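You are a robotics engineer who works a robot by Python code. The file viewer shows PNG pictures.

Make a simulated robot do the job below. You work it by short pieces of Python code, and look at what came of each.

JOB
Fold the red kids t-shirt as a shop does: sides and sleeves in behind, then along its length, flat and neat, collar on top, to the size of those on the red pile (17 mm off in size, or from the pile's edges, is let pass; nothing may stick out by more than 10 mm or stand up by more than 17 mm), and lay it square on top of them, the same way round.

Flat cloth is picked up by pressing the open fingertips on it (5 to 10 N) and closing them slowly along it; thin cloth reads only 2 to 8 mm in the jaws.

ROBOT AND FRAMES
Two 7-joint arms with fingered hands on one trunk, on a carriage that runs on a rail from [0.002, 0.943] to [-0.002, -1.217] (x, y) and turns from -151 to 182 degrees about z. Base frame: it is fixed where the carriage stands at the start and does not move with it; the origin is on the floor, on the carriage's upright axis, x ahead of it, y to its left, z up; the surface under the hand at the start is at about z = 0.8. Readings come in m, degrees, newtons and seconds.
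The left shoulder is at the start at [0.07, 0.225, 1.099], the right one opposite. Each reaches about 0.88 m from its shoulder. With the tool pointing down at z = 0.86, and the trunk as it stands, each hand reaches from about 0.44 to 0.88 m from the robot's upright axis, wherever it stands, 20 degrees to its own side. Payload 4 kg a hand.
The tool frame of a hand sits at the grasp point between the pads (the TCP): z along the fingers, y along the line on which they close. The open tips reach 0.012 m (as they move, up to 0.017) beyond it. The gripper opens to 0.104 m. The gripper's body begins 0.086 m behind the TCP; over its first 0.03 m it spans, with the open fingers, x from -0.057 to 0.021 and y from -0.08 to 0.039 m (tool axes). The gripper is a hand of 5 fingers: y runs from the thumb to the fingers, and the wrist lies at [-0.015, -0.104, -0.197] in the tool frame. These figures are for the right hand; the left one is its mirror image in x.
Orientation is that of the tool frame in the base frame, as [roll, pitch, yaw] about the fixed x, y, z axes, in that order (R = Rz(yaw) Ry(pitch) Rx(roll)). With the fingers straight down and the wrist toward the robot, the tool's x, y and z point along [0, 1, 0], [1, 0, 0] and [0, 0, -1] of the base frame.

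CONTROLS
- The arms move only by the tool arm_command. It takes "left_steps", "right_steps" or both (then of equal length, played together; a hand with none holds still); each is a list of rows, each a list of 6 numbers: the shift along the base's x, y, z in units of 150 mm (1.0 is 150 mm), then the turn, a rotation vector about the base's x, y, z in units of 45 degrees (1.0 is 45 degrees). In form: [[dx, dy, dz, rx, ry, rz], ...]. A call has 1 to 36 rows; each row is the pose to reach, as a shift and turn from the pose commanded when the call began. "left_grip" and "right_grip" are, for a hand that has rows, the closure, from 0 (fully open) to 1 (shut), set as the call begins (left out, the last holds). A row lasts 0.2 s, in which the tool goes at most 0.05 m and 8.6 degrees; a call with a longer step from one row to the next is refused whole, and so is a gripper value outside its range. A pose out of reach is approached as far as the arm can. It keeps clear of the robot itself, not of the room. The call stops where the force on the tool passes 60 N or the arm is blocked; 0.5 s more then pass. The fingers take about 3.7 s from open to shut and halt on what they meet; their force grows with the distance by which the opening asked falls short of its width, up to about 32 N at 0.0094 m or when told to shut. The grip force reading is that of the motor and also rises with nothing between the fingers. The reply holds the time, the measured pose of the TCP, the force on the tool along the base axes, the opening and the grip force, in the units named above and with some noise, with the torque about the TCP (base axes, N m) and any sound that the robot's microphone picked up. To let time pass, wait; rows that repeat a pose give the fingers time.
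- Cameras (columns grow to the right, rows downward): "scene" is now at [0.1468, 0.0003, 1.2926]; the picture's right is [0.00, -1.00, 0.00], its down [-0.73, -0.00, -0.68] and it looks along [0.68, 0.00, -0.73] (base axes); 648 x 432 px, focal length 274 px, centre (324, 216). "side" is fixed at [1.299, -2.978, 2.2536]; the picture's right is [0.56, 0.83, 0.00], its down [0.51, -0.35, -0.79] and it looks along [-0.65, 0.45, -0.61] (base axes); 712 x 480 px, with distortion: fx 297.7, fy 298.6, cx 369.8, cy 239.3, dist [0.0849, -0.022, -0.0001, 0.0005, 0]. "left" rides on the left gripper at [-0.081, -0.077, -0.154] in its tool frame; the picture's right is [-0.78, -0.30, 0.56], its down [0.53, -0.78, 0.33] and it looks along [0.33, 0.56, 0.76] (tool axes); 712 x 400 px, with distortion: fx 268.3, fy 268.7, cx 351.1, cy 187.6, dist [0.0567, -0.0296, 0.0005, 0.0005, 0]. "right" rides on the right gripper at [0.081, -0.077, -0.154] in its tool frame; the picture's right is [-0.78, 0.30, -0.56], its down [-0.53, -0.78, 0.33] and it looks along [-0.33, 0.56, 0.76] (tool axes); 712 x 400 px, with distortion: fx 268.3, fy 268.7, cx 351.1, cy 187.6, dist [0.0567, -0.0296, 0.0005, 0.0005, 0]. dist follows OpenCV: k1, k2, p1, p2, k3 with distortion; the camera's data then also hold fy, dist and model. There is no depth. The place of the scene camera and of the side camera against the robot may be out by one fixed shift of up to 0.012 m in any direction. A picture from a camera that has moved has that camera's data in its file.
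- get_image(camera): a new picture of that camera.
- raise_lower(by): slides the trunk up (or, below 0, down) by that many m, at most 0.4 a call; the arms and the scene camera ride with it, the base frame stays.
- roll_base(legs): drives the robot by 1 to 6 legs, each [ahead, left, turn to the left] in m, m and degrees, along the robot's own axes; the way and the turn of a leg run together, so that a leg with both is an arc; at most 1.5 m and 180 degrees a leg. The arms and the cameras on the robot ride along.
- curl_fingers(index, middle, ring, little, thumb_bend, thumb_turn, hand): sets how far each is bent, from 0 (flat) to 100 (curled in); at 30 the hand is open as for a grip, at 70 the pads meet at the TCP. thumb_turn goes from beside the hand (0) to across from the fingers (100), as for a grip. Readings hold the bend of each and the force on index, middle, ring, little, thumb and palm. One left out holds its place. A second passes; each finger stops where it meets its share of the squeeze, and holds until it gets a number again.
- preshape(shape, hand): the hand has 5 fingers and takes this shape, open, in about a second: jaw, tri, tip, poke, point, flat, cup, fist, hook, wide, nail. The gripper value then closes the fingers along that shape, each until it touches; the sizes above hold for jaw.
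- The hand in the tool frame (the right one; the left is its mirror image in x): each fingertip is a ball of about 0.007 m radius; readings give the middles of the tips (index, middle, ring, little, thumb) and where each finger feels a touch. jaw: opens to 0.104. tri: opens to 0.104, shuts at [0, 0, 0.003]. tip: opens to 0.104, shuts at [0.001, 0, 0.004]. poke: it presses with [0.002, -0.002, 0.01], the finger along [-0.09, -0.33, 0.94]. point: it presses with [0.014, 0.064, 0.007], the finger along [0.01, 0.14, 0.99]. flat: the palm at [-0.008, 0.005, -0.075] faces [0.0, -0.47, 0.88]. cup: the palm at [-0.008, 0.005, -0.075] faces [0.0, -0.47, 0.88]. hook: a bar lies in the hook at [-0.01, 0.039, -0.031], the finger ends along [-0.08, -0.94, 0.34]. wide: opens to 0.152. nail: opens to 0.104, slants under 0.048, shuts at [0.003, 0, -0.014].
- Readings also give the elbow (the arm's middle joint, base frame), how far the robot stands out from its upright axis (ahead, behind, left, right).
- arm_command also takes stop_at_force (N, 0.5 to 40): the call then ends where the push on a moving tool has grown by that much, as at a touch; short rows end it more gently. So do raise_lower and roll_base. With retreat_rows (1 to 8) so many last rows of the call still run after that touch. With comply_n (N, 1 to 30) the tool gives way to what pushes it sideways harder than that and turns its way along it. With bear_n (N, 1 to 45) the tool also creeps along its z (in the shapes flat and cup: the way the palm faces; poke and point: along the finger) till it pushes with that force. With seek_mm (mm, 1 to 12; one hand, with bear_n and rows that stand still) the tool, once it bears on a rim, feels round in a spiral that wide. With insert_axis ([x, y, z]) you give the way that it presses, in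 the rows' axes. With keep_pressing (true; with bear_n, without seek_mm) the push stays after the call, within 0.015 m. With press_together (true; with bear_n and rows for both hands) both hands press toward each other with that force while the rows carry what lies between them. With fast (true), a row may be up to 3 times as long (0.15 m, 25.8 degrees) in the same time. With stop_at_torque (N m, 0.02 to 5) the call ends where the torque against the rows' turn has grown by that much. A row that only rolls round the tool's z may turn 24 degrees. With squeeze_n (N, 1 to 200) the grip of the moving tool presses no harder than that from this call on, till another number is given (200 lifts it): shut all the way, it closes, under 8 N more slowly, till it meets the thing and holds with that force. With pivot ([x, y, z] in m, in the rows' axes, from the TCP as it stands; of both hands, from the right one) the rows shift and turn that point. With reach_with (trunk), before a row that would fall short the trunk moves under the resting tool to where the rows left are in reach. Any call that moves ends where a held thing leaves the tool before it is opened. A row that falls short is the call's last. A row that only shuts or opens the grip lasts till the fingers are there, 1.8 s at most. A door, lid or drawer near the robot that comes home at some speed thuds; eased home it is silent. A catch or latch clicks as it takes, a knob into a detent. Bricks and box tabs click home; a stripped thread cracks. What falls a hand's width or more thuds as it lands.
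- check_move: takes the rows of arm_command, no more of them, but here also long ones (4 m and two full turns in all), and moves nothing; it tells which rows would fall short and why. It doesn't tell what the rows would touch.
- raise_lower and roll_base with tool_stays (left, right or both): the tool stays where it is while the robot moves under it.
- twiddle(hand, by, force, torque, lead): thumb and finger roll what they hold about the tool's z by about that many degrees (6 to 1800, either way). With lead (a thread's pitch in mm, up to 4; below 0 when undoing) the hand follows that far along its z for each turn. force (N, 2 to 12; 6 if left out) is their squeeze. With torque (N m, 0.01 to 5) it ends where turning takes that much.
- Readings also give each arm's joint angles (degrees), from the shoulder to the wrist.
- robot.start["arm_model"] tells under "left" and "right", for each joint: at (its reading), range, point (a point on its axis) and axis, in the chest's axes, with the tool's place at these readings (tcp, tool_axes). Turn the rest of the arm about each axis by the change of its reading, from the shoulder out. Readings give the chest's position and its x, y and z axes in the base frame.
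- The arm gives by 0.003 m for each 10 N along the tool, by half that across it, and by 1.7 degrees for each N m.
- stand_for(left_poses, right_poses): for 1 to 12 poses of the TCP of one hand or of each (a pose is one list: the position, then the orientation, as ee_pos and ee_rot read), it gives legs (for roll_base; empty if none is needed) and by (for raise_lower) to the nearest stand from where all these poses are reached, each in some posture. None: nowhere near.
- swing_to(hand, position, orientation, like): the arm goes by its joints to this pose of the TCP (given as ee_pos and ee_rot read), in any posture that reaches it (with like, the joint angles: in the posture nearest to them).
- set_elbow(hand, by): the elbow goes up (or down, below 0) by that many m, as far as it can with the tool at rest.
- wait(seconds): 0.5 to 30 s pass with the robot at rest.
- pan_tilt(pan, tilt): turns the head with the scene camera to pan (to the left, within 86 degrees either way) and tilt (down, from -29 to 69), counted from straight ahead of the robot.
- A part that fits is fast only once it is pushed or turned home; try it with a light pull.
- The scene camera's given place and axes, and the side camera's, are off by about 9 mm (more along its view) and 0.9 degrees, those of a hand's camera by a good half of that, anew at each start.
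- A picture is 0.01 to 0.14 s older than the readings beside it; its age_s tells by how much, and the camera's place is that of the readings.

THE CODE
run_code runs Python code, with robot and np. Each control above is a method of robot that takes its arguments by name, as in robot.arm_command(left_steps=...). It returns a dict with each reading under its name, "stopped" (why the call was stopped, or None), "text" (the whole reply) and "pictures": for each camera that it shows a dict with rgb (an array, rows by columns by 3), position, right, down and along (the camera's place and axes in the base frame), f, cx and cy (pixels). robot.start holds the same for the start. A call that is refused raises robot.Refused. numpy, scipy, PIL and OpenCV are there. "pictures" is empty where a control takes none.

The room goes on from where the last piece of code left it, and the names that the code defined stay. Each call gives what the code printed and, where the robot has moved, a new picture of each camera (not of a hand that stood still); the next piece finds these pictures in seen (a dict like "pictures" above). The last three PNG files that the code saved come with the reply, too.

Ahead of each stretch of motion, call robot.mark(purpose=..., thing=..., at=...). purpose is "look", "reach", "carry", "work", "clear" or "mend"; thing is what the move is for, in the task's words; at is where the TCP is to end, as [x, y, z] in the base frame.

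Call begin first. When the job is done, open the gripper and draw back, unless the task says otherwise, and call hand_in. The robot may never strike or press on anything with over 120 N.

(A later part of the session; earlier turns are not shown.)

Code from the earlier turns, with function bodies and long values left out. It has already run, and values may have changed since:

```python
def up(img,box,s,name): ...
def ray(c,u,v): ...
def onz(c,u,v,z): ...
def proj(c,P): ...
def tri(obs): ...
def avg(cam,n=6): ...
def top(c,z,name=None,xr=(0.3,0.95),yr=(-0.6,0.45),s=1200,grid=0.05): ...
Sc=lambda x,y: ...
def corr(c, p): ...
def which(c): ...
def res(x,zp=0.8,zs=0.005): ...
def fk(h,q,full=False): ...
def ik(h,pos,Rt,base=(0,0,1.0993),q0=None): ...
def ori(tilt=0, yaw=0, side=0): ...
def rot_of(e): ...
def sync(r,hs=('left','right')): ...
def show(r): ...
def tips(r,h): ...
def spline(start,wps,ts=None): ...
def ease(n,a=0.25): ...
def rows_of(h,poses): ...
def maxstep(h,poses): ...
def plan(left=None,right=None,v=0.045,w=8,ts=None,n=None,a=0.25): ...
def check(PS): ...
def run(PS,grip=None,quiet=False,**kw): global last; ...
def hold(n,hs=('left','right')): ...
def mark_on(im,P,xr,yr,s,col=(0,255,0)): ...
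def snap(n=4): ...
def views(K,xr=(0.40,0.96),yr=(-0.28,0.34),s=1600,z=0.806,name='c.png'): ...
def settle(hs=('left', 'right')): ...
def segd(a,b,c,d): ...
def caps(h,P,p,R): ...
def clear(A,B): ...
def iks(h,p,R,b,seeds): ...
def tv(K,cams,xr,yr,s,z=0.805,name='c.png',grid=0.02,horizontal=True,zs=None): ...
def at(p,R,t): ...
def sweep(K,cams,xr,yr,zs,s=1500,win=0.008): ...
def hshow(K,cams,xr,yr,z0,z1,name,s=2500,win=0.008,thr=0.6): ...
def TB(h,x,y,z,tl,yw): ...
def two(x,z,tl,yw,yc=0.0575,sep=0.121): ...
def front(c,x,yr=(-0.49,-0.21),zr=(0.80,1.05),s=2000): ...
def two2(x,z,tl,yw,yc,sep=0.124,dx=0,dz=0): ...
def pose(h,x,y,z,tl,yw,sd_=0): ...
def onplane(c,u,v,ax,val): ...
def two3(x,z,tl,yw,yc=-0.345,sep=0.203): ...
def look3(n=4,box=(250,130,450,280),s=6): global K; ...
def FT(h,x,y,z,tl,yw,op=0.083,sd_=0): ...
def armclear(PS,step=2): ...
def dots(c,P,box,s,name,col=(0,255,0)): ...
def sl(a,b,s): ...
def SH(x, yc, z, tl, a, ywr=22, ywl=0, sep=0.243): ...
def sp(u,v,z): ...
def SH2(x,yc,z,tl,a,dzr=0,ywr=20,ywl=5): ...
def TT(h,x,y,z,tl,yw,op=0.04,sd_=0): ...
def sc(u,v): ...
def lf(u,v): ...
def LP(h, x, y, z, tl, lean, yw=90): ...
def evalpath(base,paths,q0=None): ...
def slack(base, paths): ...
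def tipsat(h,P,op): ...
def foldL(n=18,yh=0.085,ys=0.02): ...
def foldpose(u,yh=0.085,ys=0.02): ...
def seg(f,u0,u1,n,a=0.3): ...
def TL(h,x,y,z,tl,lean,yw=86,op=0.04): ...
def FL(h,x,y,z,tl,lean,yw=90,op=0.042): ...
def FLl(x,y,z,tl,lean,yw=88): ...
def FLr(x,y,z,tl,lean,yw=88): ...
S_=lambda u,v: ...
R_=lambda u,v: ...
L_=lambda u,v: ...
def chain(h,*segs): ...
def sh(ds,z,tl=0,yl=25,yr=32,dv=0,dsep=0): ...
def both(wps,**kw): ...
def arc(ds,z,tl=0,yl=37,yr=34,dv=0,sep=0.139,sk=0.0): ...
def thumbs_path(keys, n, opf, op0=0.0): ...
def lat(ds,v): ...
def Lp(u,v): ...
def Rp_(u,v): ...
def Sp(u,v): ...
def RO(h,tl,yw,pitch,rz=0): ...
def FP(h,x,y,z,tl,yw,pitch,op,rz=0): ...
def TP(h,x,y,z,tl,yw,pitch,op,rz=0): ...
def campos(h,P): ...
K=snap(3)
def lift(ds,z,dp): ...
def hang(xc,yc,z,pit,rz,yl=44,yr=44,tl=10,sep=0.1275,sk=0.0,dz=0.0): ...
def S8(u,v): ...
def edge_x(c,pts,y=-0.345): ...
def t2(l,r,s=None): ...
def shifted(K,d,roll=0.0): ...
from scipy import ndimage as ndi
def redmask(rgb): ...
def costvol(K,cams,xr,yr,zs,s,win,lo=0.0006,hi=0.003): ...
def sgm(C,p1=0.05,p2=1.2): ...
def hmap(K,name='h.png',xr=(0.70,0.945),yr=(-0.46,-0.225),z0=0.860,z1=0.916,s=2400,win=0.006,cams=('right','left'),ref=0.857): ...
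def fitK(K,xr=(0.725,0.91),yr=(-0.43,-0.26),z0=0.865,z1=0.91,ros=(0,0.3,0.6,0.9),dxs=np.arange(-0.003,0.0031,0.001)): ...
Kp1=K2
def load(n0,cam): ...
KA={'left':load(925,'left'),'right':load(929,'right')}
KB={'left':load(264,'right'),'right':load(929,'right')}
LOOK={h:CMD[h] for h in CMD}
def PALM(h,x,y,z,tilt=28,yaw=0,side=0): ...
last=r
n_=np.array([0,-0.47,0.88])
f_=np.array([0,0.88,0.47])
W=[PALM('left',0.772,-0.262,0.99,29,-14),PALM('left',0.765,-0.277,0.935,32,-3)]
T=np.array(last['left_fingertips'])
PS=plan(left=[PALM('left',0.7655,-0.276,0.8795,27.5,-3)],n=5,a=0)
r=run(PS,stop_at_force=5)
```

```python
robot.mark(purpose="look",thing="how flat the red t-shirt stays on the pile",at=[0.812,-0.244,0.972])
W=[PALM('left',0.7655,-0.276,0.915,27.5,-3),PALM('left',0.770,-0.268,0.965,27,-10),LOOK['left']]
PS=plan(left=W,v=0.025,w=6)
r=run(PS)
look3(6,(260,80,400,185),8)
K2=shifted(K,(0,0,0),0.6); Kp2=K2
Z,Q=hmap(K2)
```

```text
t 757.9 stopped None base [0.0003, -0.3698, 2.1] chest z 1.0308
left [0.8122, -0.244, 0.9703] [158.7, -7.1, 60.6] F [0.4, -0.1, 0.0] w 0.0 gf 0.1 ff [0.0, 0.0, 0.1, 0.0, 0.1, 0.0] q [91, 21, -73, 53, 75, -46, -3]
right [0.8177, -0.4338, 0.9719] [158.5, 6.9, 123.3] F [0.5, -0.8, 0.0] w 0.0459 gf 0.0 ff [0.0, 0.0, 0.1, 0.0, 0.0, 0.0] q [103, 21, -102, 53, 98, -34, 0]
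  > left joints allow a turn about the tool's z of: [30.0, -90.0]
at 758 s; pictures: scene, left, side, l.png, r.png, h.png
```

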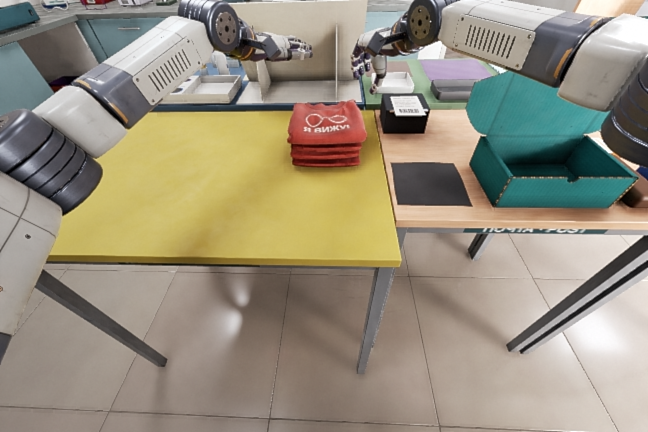

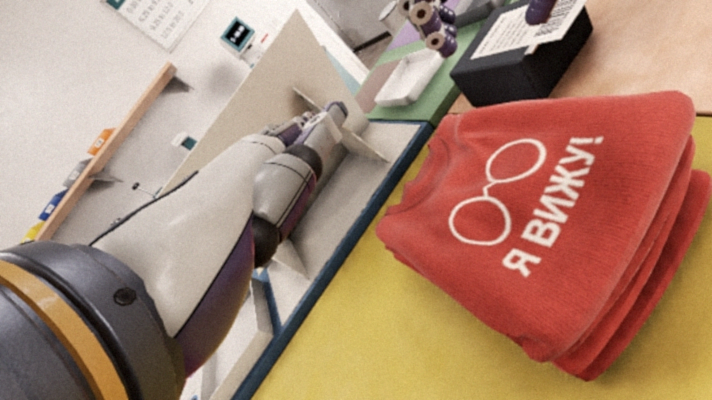

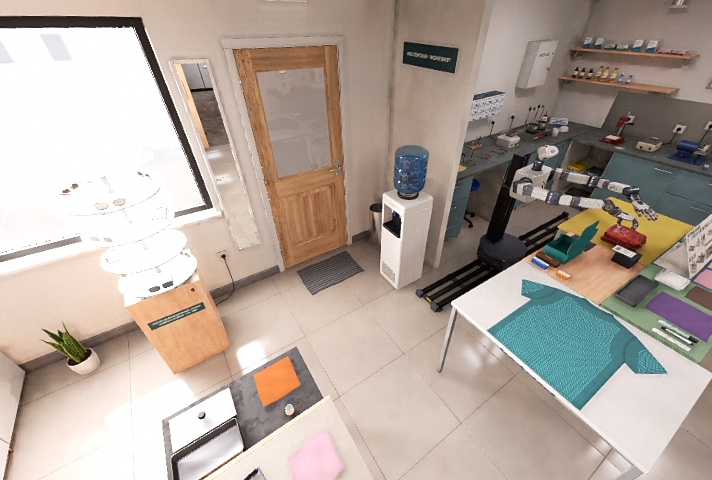

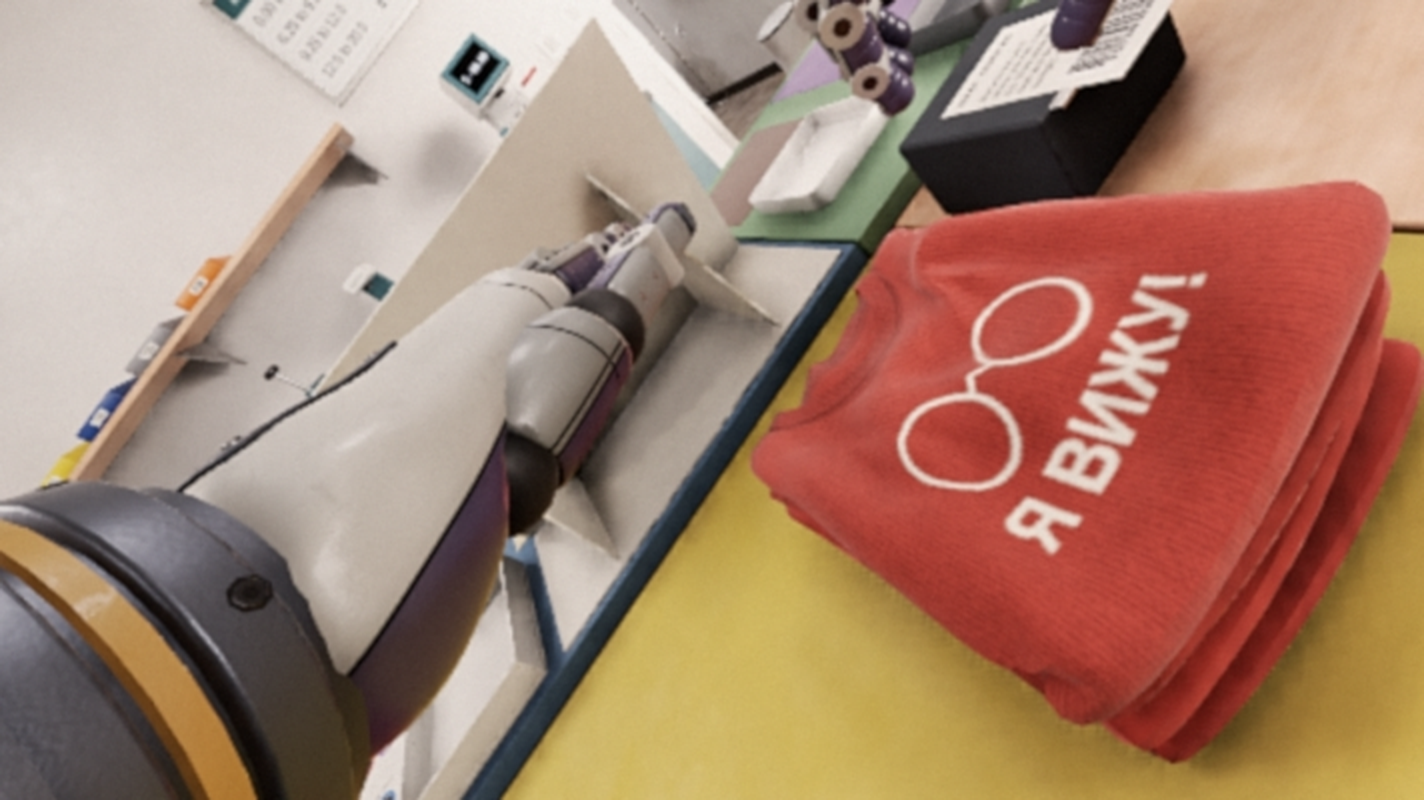

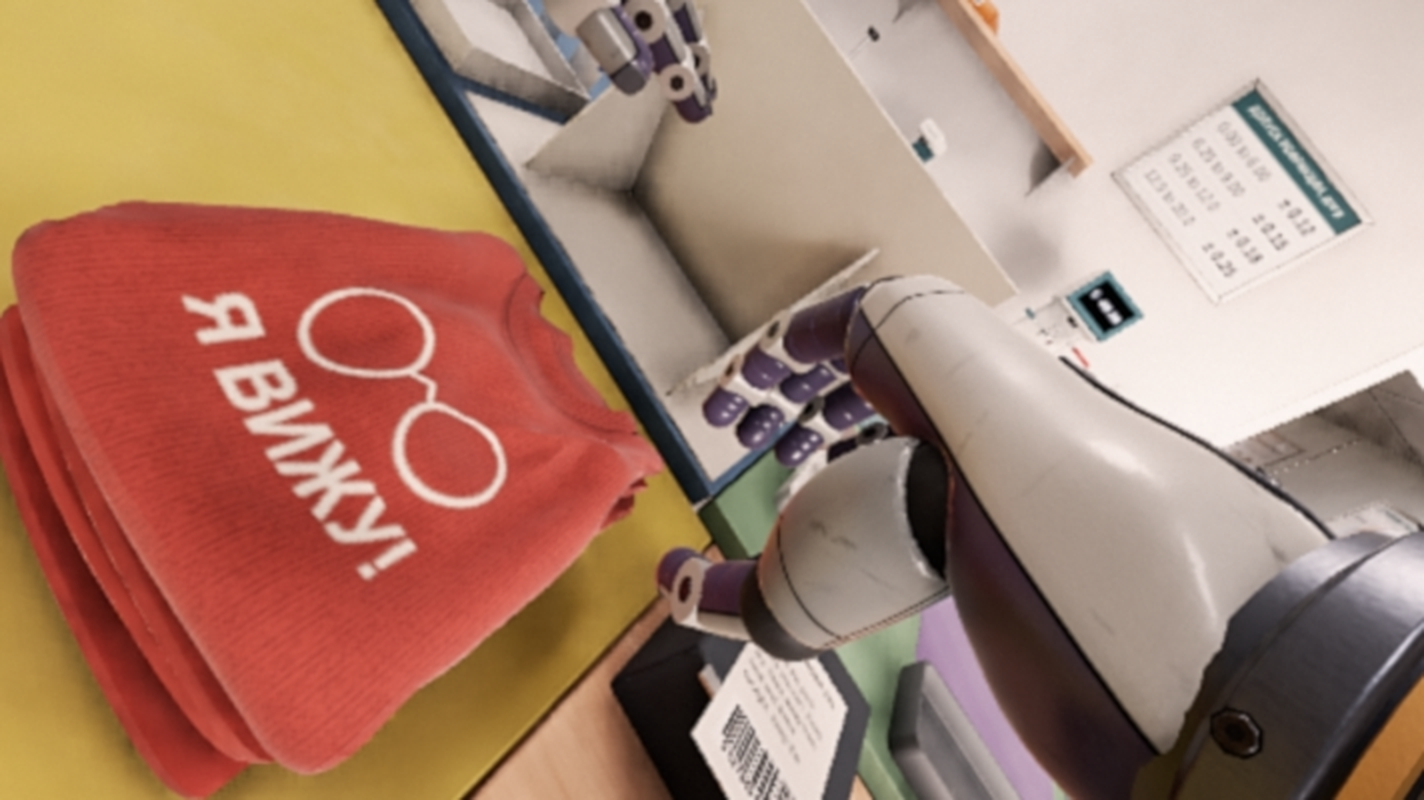

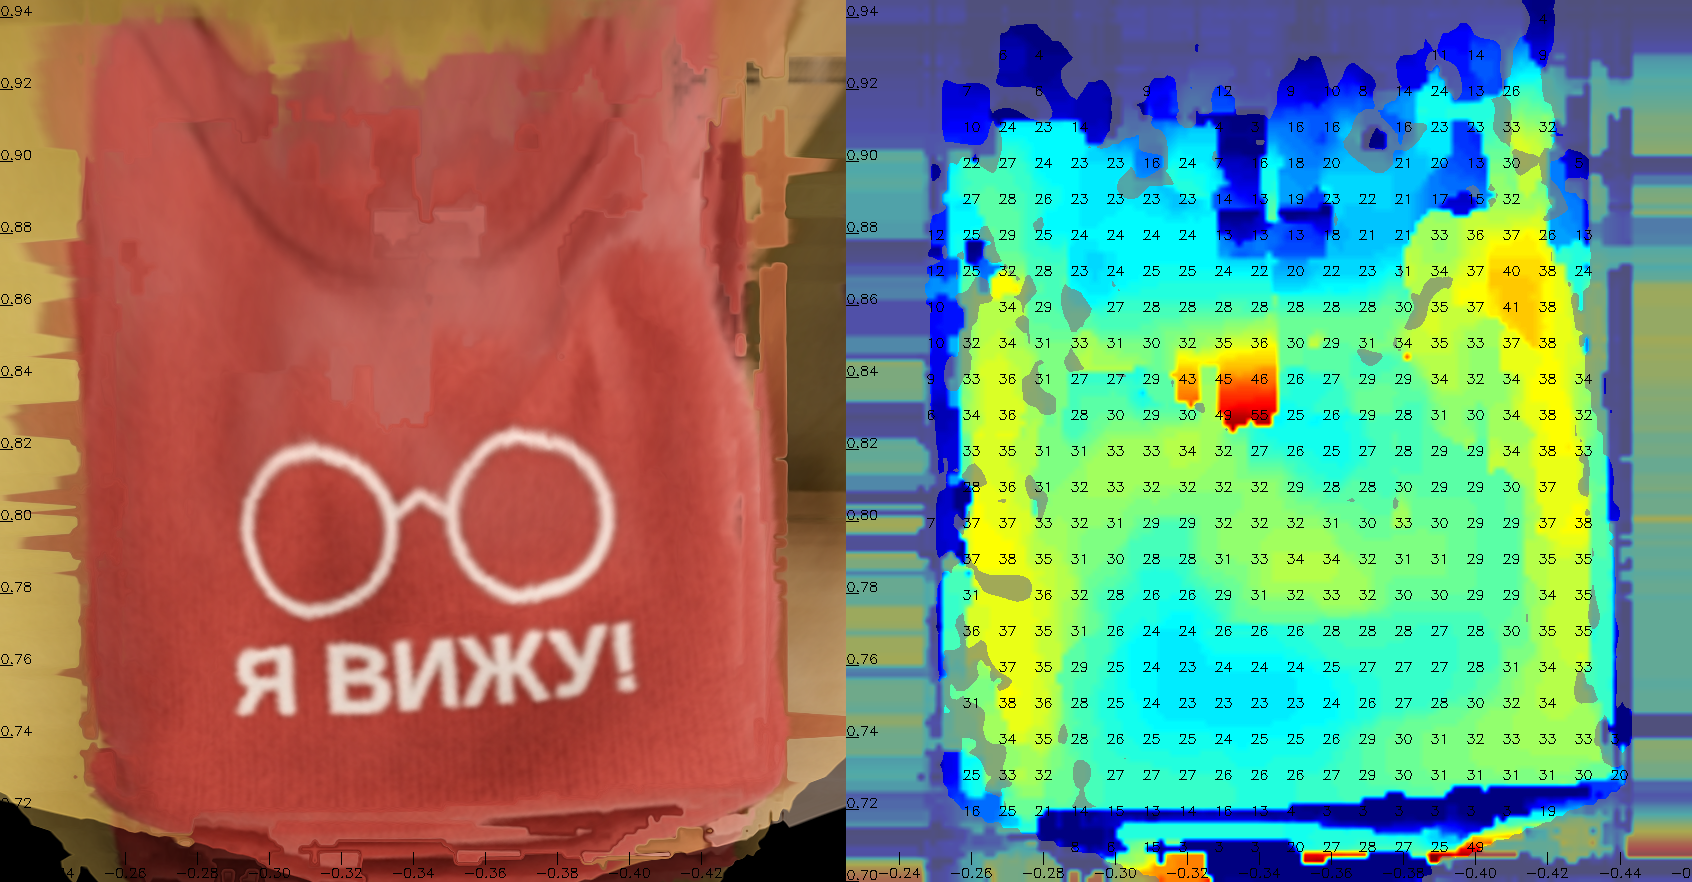

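```python
def sil(c,z,xs,side,yr=(-0.47,-0.22)):
    a=c['rgb'].astype(np.float32); red=(a[...,0]-a[...,1])/(a[...,0]+a[...,1]+1)
    cc=dict(c);cc['rgb']=red; out=[]
    for x in xs:
        row=top(cc,z,xr=(x-0.001,x+0.0011),yr=yr,s=4000,grid=0).mean(0); Y=yr[1]-(np.arange(len(row))+.5)/4000
        m=row>0.235
        idx=np.where(ndi.binary_opening(m,iterations=12))[0]
        out.append(np.nan if len(idx)==0 else (Y[idx[0]] if side=='left' else Y[idx[-1]]))
    return np.array(out)
xs=np.arange(0.725,0.92,0.015)
np.set_printoptions(linewidth=200,suppress=True)
print('x      ',xs.round(3))
for nm,KK in (('before',Kp1),('now',Kp2)):
    l=sil(KK['left'],0.872,xs,'left');rr=sil(KK['right'],0.876,xs,'right')
    print(nm,'L',l.round(4));print(nm,'R',rr.round(4));print(nm,'W',(l-rr).round(4))
print('pile L 264',sil(KB['left'],0.853,xs,'left').round(4)); print('pile R 264',sil(KB['left'],0.853,xs,'right').round(4))
print('pile L 925',sil(KA['left'],0.853,xs,'left').round(4)); print('pile R 929',sil(KA['right'],0.853,xs,'right').round(4))
tv(Kp2,['left','right'],(0.69,0.95),(-0.46,-0.22),3400,z=0.874,name='c.png',grid=0.01)
```

```text
x       [0.725 0.74  0.755 0.77  0.785 0.8   0.815 0.83  0.845 0.86  0.875 0.89  0.905 0.92 ]
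before L [-0.2521 -0.2526 -0.2499 -0.2496 -0.2511 -0.2501 -0.2491 -0.2484 -0.2471 -0.2459 -0.2496 -0.2511 -0.2539 -0.2509]
before R [-0.4409 -0.4431 -0.4399 -0.4394 -0.4391 -0.4379 -0.4371 -0.4351 -0.4321 -0.4316 -0.4329 -0.4696 -0.4256 -0.4219]
before W [0.1888 0.1905 0.19   0.1897 0.188  0.1878 0.188  0.1867 0.185  0.1858 0.1833 0.2185 0.1718 0.171 ]
now L [-0.2516 -0.2524 -0.2501 -0.2496 -0.2499 -0.2499 -0.2491 -0.2481 -0.2471 -0.2456 -0.2484 -0.2484 -0.2509 -0.2551]
now R [-0.4401 -0.4426 -0.4396 -0.4389 -0.4384 -0.4376 -0.4366 -0.4351 -0.4321 -0.4316 -0.4329 -0.4291 -0.4259 -0.4229]
now W [0.1885 0.1902 0.1895 0.1893 0.1885 0.1878 0.1875 0.187  0.185  0.186  0.1845 0.1807 0.175  0.1678]
pile L 264 [-0.2549 -0.2551 -0.2541 -0.2531 -0.2511 -0.2489 -0.2481 -0.2469 -0.2456 -0.2446 -0.2436 -0.2421 -0.2501 -0.2526]
pile R 264 [-0.3476 -0.3559 -0.2866 -0.3724 -0.3806 -0.3891 -0.3901 -0.4061 -0.4144 -0.4229 -0.4311 -0.4341 -0.4336 -0.4321]
pile L 925 [-0.2584 -0.2579 -0.2571 -0.2556 -0.2539 -0.2519 -0.2516 -0.2366 -0.2281 -0.2239 -0.2669 -0.2639 -0.2614 -0.2441]
pile R 929 [-0.4341 -0.4356 -0.4341 -0.4339 -0.4329 -0.4344 -0.4486 -0.4539 -0.4584 -0.4604 -0.4314 -0.4696 -0.4291 -0.4376]
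at 758 s; pictures: c.png
```

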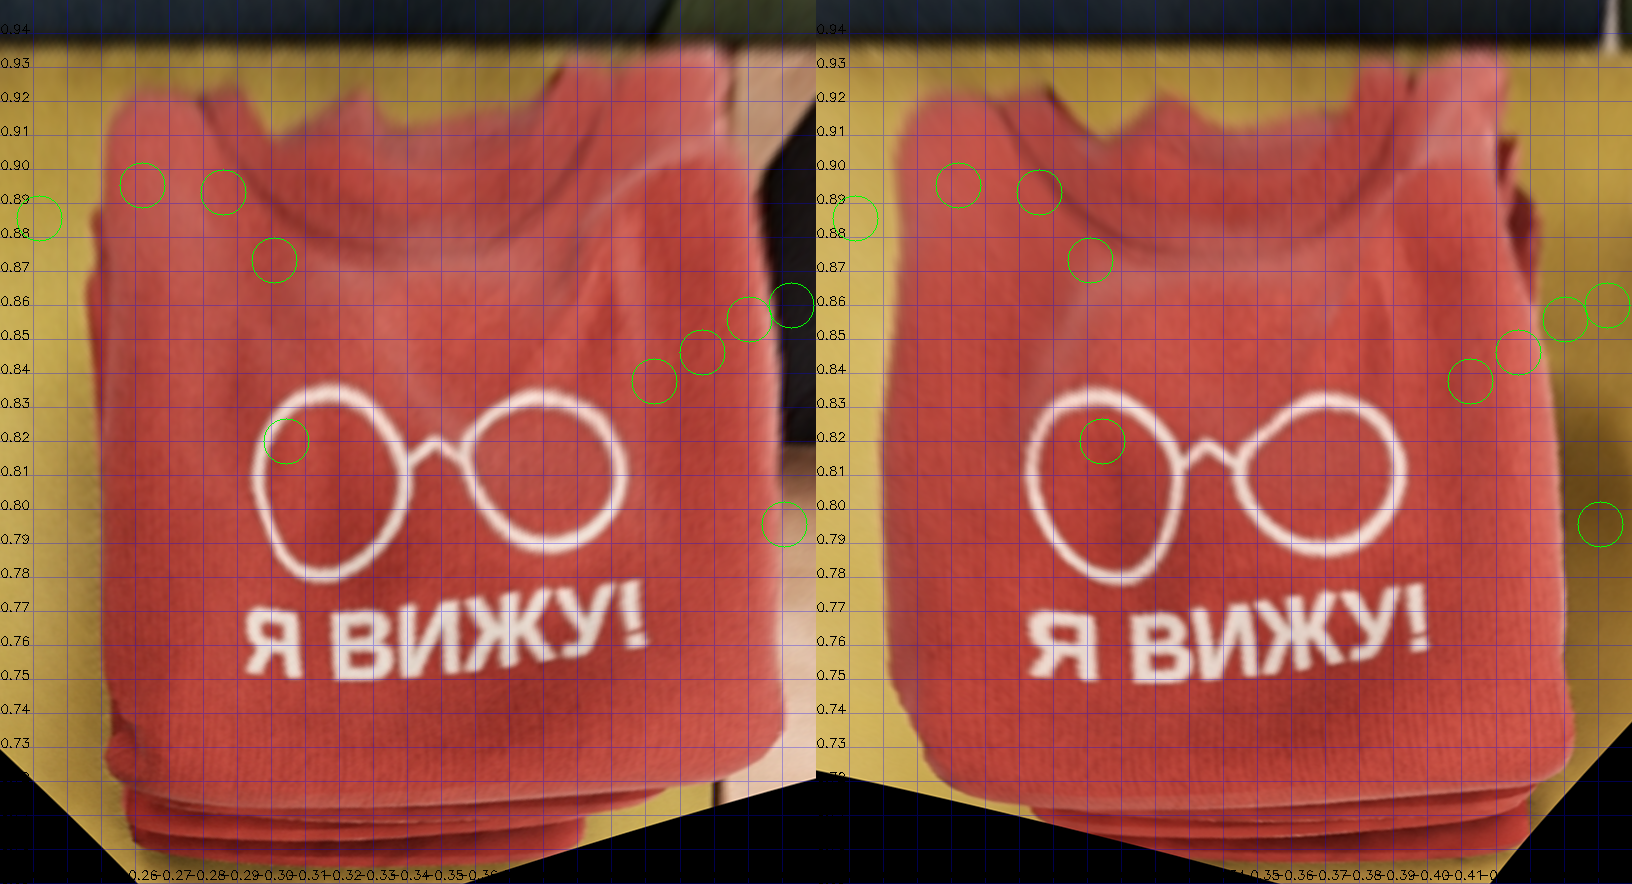

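```python
robot.mark(purpose="work",thing="smooth the folded red t-shirt's right side flat",at=[0.797,-0.41,0.813])
W=[PALM('right',0.775,-0.428,0.985,26,16),PALM('right',0.768,-0.426,0.925,27,5)]
PS=plan(right=W,v=0.03,w=6); print(armclear(PS)); 
PSc=chain('right',(W,dict(v=0.03,w=6)),([PALM('right',0.768,-0.420,0.876,27,5)],dict(v=0.01)),([PALM('right',0.805,-0.416,0.882,23,3)],dict(v=0.02)))
check(PSc)
bx,by,hd=last['robot x, y, heading'];base=(by,hd,last['chest position'][2]);q=np.array(last['right_joint angles'],float)
for P in PSc['right'][::3]:
    q,e,PP=ik('right',P[0],P[1],base,q); print(q.round(),round(e,4),np.array(PP)[[3,5]].round(2).tolist())
```

```text
[np.float64(0.105), np.float64(0.08), np.float64(0.075), np.float64(0.095), np.float64(0.095)]
16 rows: every row is in reach
right fingertips at the last pose, as now bent (base frame): [[0.856, -0.4, 0.819], [0.857, -0.416, 0.819], [0.857, -0.434, 0.823], [0.855, -0.449, 0.835], [0.801, -0.408, 0.796]]
[ 104.   21. -104.   56.   95.  -32.    6.] 0.0001 [[0.4, -0.69, 1.11], [0.67, -0.52, 1.11]]
[ 96.  24. -98.  69.  51. -37.  54.] 0.0005 [[0.4, -0.7, 1.06], [0.63, -0.48, 1.05]]
[ 89.  21. -97.  71.  30. -49.  76.] 0.0002 [[0.41, -0.68, 1.02], [0.62, -0.45, 0.98]]
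[ 87.  21. -98.  71.  28. -48.  78.] 0.0 [[0.41, -0.68, 1.01], [0.62, -0.44, 0.96]]
[ 85.  20. -98.  69.  25. -47.  80.] 0.0 [[0.41, -0.68, 1.0], [0.62, -0.44, 0.94]]
[ 85.  13. -97.  54.  36. -43.  70.] 0.0002 [[0.41, -0.63, 1.0], [0.66, -0.43, 0.95]]
at 758 s; pictures: scene, side
```

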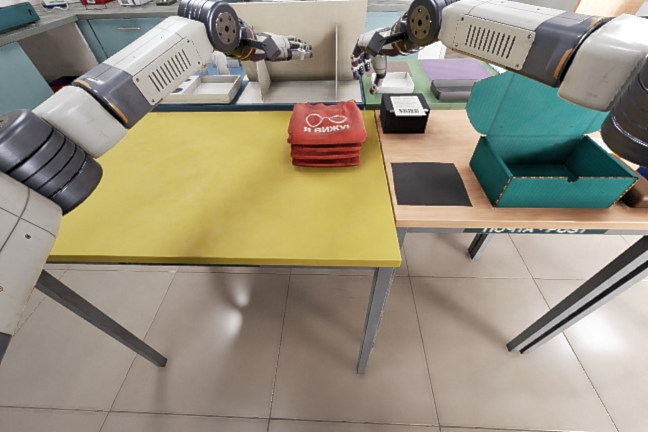

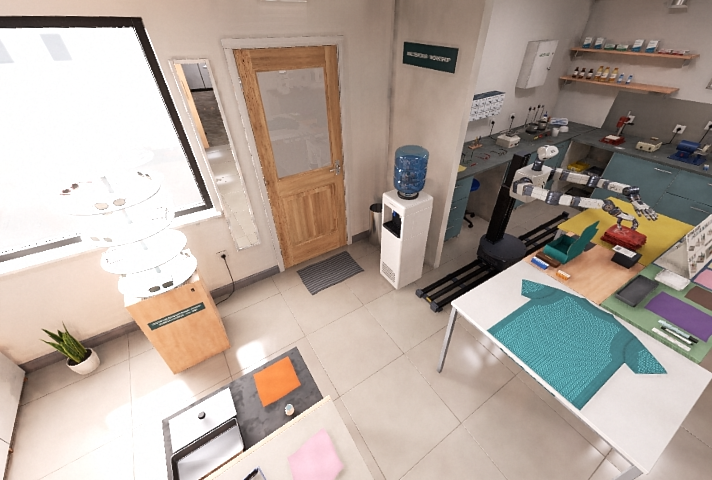

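```python
r=robot.preshape(shape='flat',hand='right'); last=r
r=run(PS,quiet=True)
PS=plan(right=[PALM('right',0.768,-0.4195,0.876,27,5)],v=0.006,a=0)
r=run(PS,stop_at_force=6)
palm=lambda r,h: (rot_of(r[h+'_ee_rot']).apply([0.008*(1 if h=='left' else -1),0.005,-0.075])+r[h+'_ee_pos']).round(4)
print(tips(r,'right').round(4), palm(r,'right'))
look3(4,(260,80,400,185),8)
```

```text
t 763.4 stopped stopped in row 9 (right hand): the force on the tool changed by as much as was asked; the commanded pose now lies on the row's line, as far along as the tool got base [0.0003, -0.3698, 2.1] chest z 1.0313
left [0.8116, -0.2439, 0.9706] [158.7, -7.1, 60.8] F [0.3, -0.2, 0.4] w 0.0 gf 0.1 ff [0.0, 0.0, 0.0, 0.0, 0.0, 0.0] q [91, 21, -73, 53, 75, -46, -2]
right [0.7964, -0.4091, 0.8152] [152.5, -0.2, 95.1] F [0.1, -1.1, 3.1] w 0.0 gf 0.0 ff [0.1, 0.1, 0.0, 0.0, 0.1, 0.0] q [93, 17, -112, 69, 28, -43, 91]
  > right joints allow a turn about the tool's z of: [80.0, -90.0]
  > stopped in row 9 (right hand): the force on the tool changed by as much as was asked; the commanded pose now lies on the row's line, as far along as the tool got
[[ 0.8697 -0.3924  0.8816]
 [ 0.8828 -0.4127  0.8821]
 [ 0.8736 -0.4353  0.8775]
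 [ 0.851  -0.4592  0.8822]
 [ 0.8217 -0.3654  0.8831]] [ 0.7671 -0.42    0.884 ]
at 763 s; pictures: scene, right, side, a.png, l.png, r.png
```

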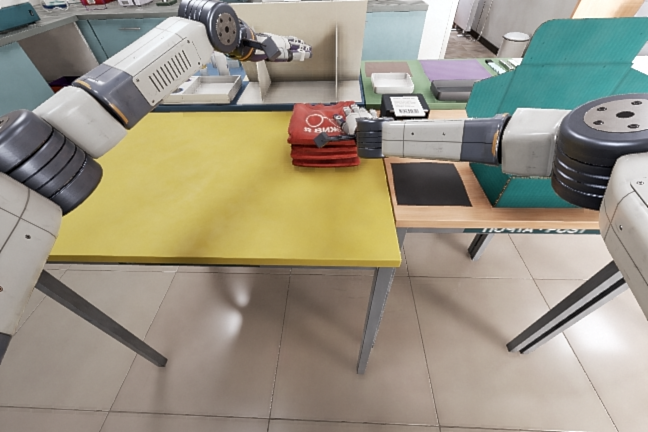

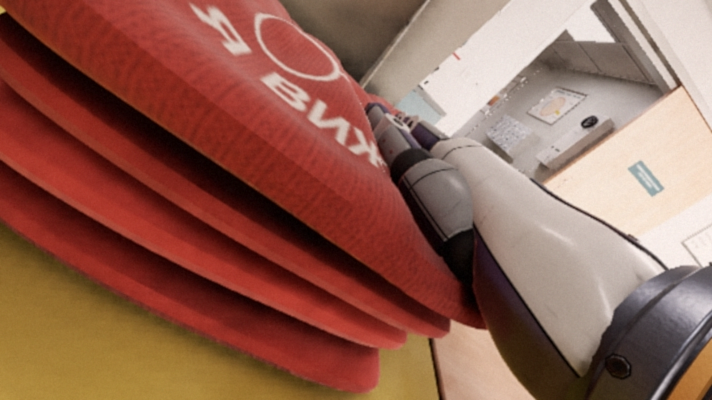

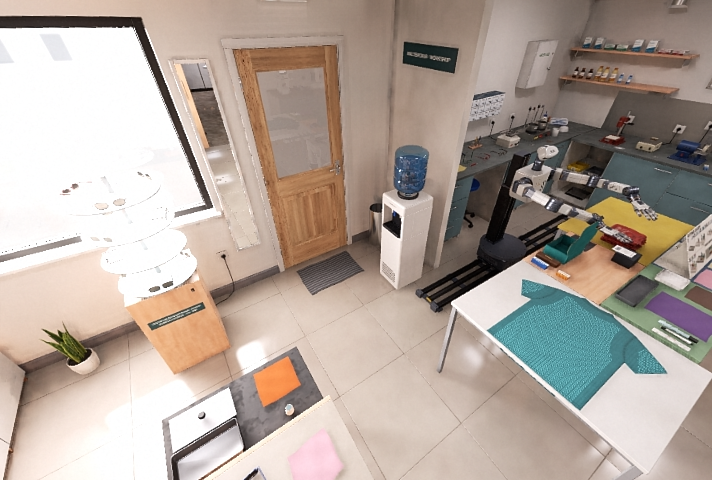

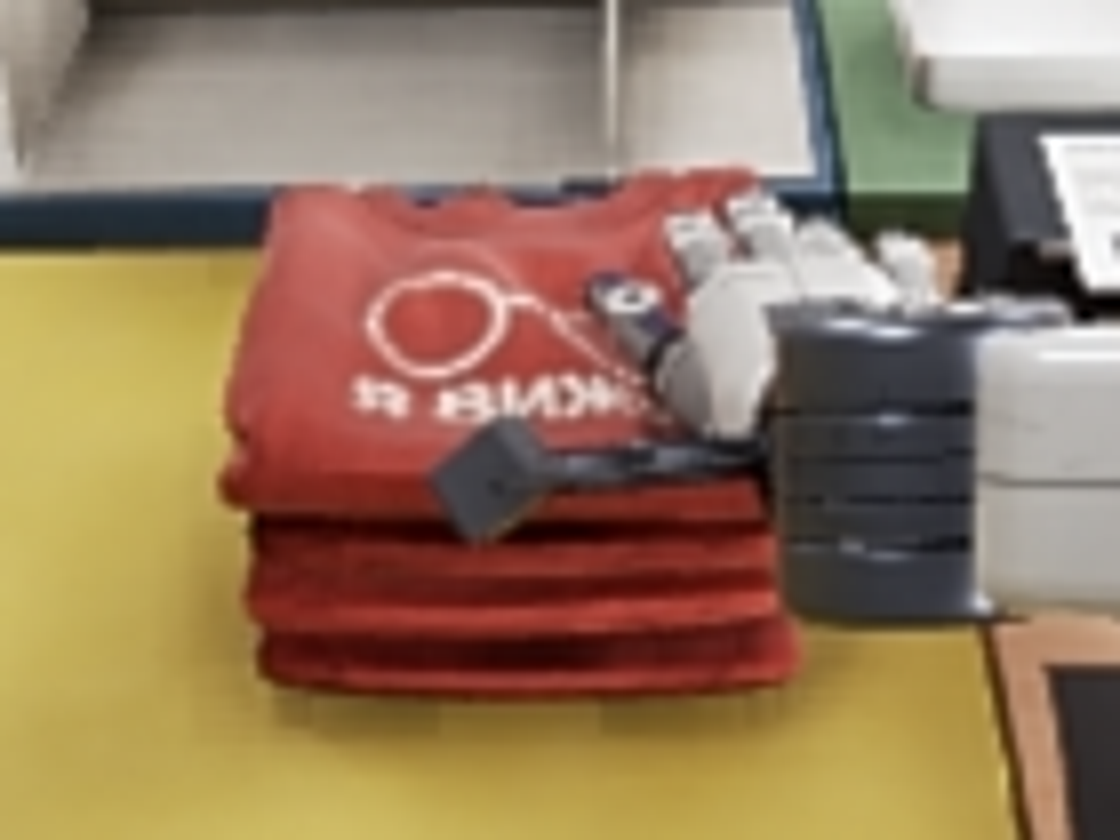

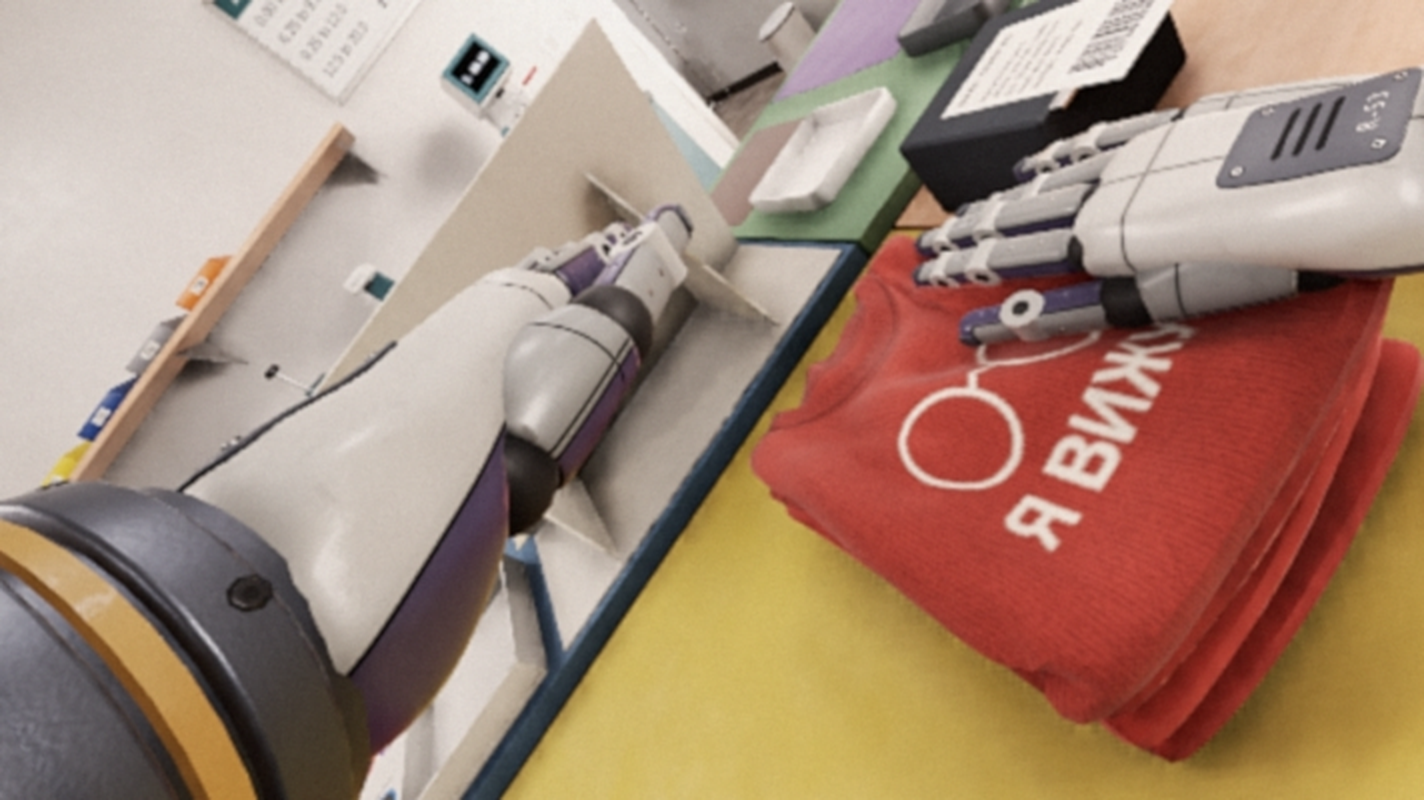

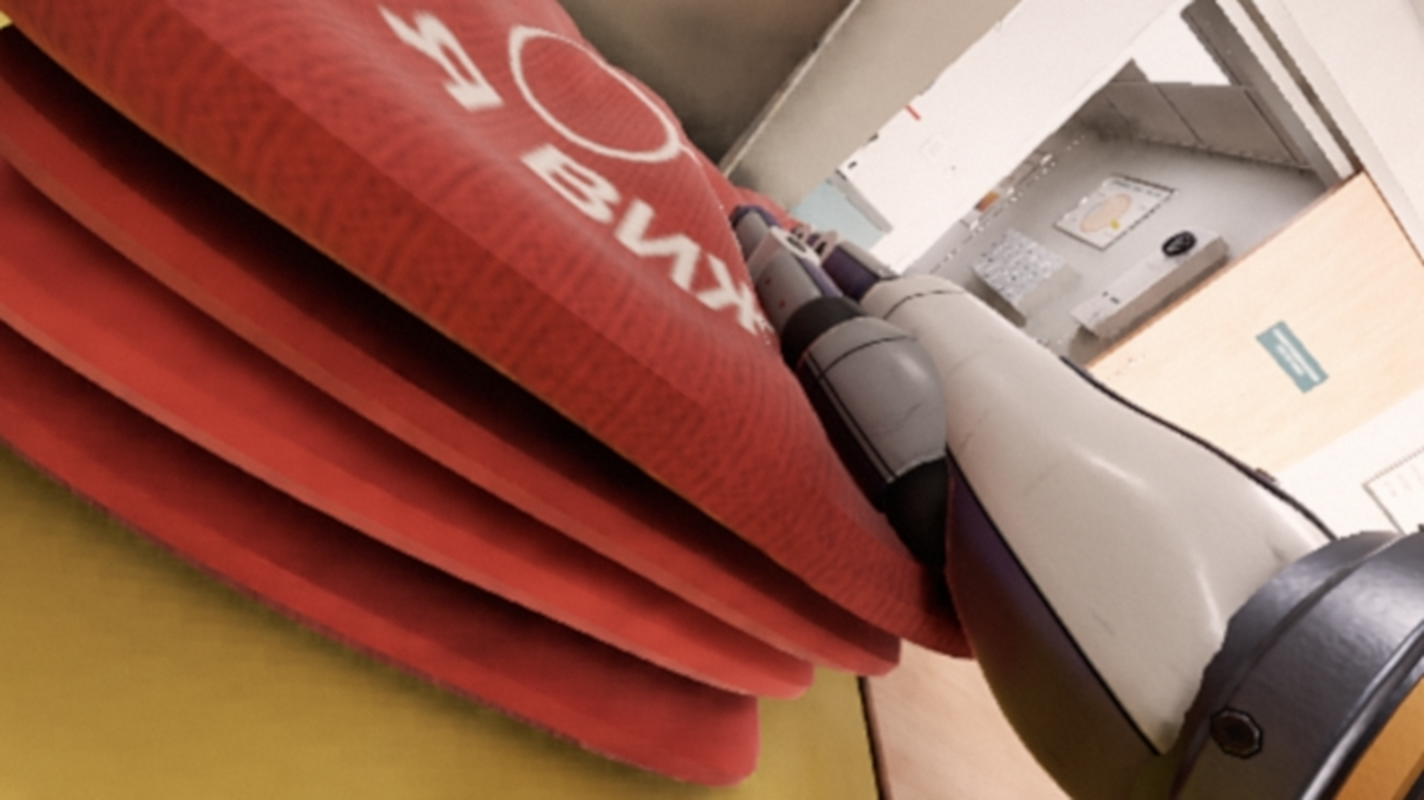

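```python
PS=plan(right=[PALM('right',0.768,-0.420,0.908,27,5),PALM('right',0.785,-0.416,0.924,25,4),PALM('right',0.803,-0.411,0.918,23.5,3)],v=0.018,w=5)
r=run(PS,quiet=True)
PS=plan(right=[PALM('right',0.804,-0.415,0.879,23.5,3)],v=0.006,a=0)
r=run(PS,stop_at_force=6)
print(tips(r,'right').round(4), palm(r,'right'))
p=palm(r,'right')
robot.mark(purpose="look",thing="how flat the red t-shirt stays on the pile",at=[0.818,-0.434,0.972])
W=[PALM('right',p[0],p[1],0.915,23.5,3),PALM('right',0.79,-0.422,0.97,25,10),LOOK['right']]
PS=plan(right=W,v=0.025,w=6)
r=run(PS)
look3(8,(260,80,400,185),8)
K2=shifted(K,(0,0,0),0.6); Kp3=K2
Z,Q=hmap(K2)
l=sil(K2['left'],0.872,xs,'left');rr=sil(K2['right'],0.876,xs,'right')
print('x',xs.round(3));print('L',l.round(4));print('R',rr.round(4));print('W',(l-rr).round(4))
```

```text
t 767.5 stopped stopped in row 7 (right hand): the force on the tool changed by as much as was asked; the commanded pose now lies on the row's line, as far along as the tool got base [0.0003, -0.3698, 2.1] chest z 1.031
left [0.8117, -0.2439, 0.9705] [158.7, -7.1, 60.8] F [0.5, 0.1, 0.3] w 0.0 gf 0.0 ff [0.1, 0.1, 0.1, 0.1, 0.0, 0.0] q [91, 21, -73, 53, 75, -46, -2]
right [0.8292, -0.4047, 0.8152] [156.0, 0.1, 92.9] F [0.7, -0.4, 3.0] w 0.096 gf 0.0 ff [0.0, 0.0, 0.0, 0.1, 0.0, 0.0] q [92, 10, -112, 54, 41, -39, 79]
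  > right joints allow a turn about the tool's z of: [50.0, -20.0]
  > stopped in row 7 (right hand): the force on the tool changed by as much as was asked; the commanded pose now lies on the row's line, as far along as the tool got
[[ 0.906  -0.389   0.8776]
 [ 0.9183 -0.4101  0.8749]
 [ 0.9094 -0.4329  0.8717]
 [ 0.8858 -0.4563  0.8793]
 [ 0.8601 -0.3619  0.8814]] [ 0.8037 -0.4139  0.8858]
t 770.7 stopped None base [0.0003, -0.3698, 2.1] chest z 1.0308
left [0.8122, -0.244, 0.9703] [158.7, -7.1, 60.8] F [0.6, -0.2, 0.1] w 0.0 gf 0.1 ff [0.0, 0.0, 0.0, 0.0, 0.0, 0.0] q [91, 21, -73, 53, 75, -46, -2]
right [0.8174, -0.4352, 0.9695] [159.4, 7.2, 123.5] F [0.7, -0.6, -0.1] w 0.0 gf 0.0 ff [0.1, 0.1, 0.0, 0.1, 0.1, 0.0] q [102, 20, -99, 53, 96, -36, -1]
  > right joints allow a turn about the tool's z of: [0.0, -30.0]
x [0.725 0.74  0.755 0.77  0.785 0.8   0.815 0.83  0.845 0.86  0.875 0.89  0.905 0.92 ]
L [-0.2516 -0.2526 -0.2501 -0.2496 -0.2499 -0.2499 -0.2491 -0.2481 -0.2471 -0.2456 -0.2481 -0.2484 -0.2506 -0.2549]
R [-0.4401 -0.4401 -0.4386 -0.4389 -0.4396 -0.4396 -0.4379 -0.4356 -0.4331 -0.4306 -0.4319 -0.4291 -0.4239 -0.4219]
W [0.1885 0.1875 0.1885 0.1893 0.1897 0.1897 0.1888 0.1875 0.186  0.185  0.1838 0.1807 0.1733 0.167 ]
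at 771 s; pictures: scene, right, side, l.png, r.png, h.png
```

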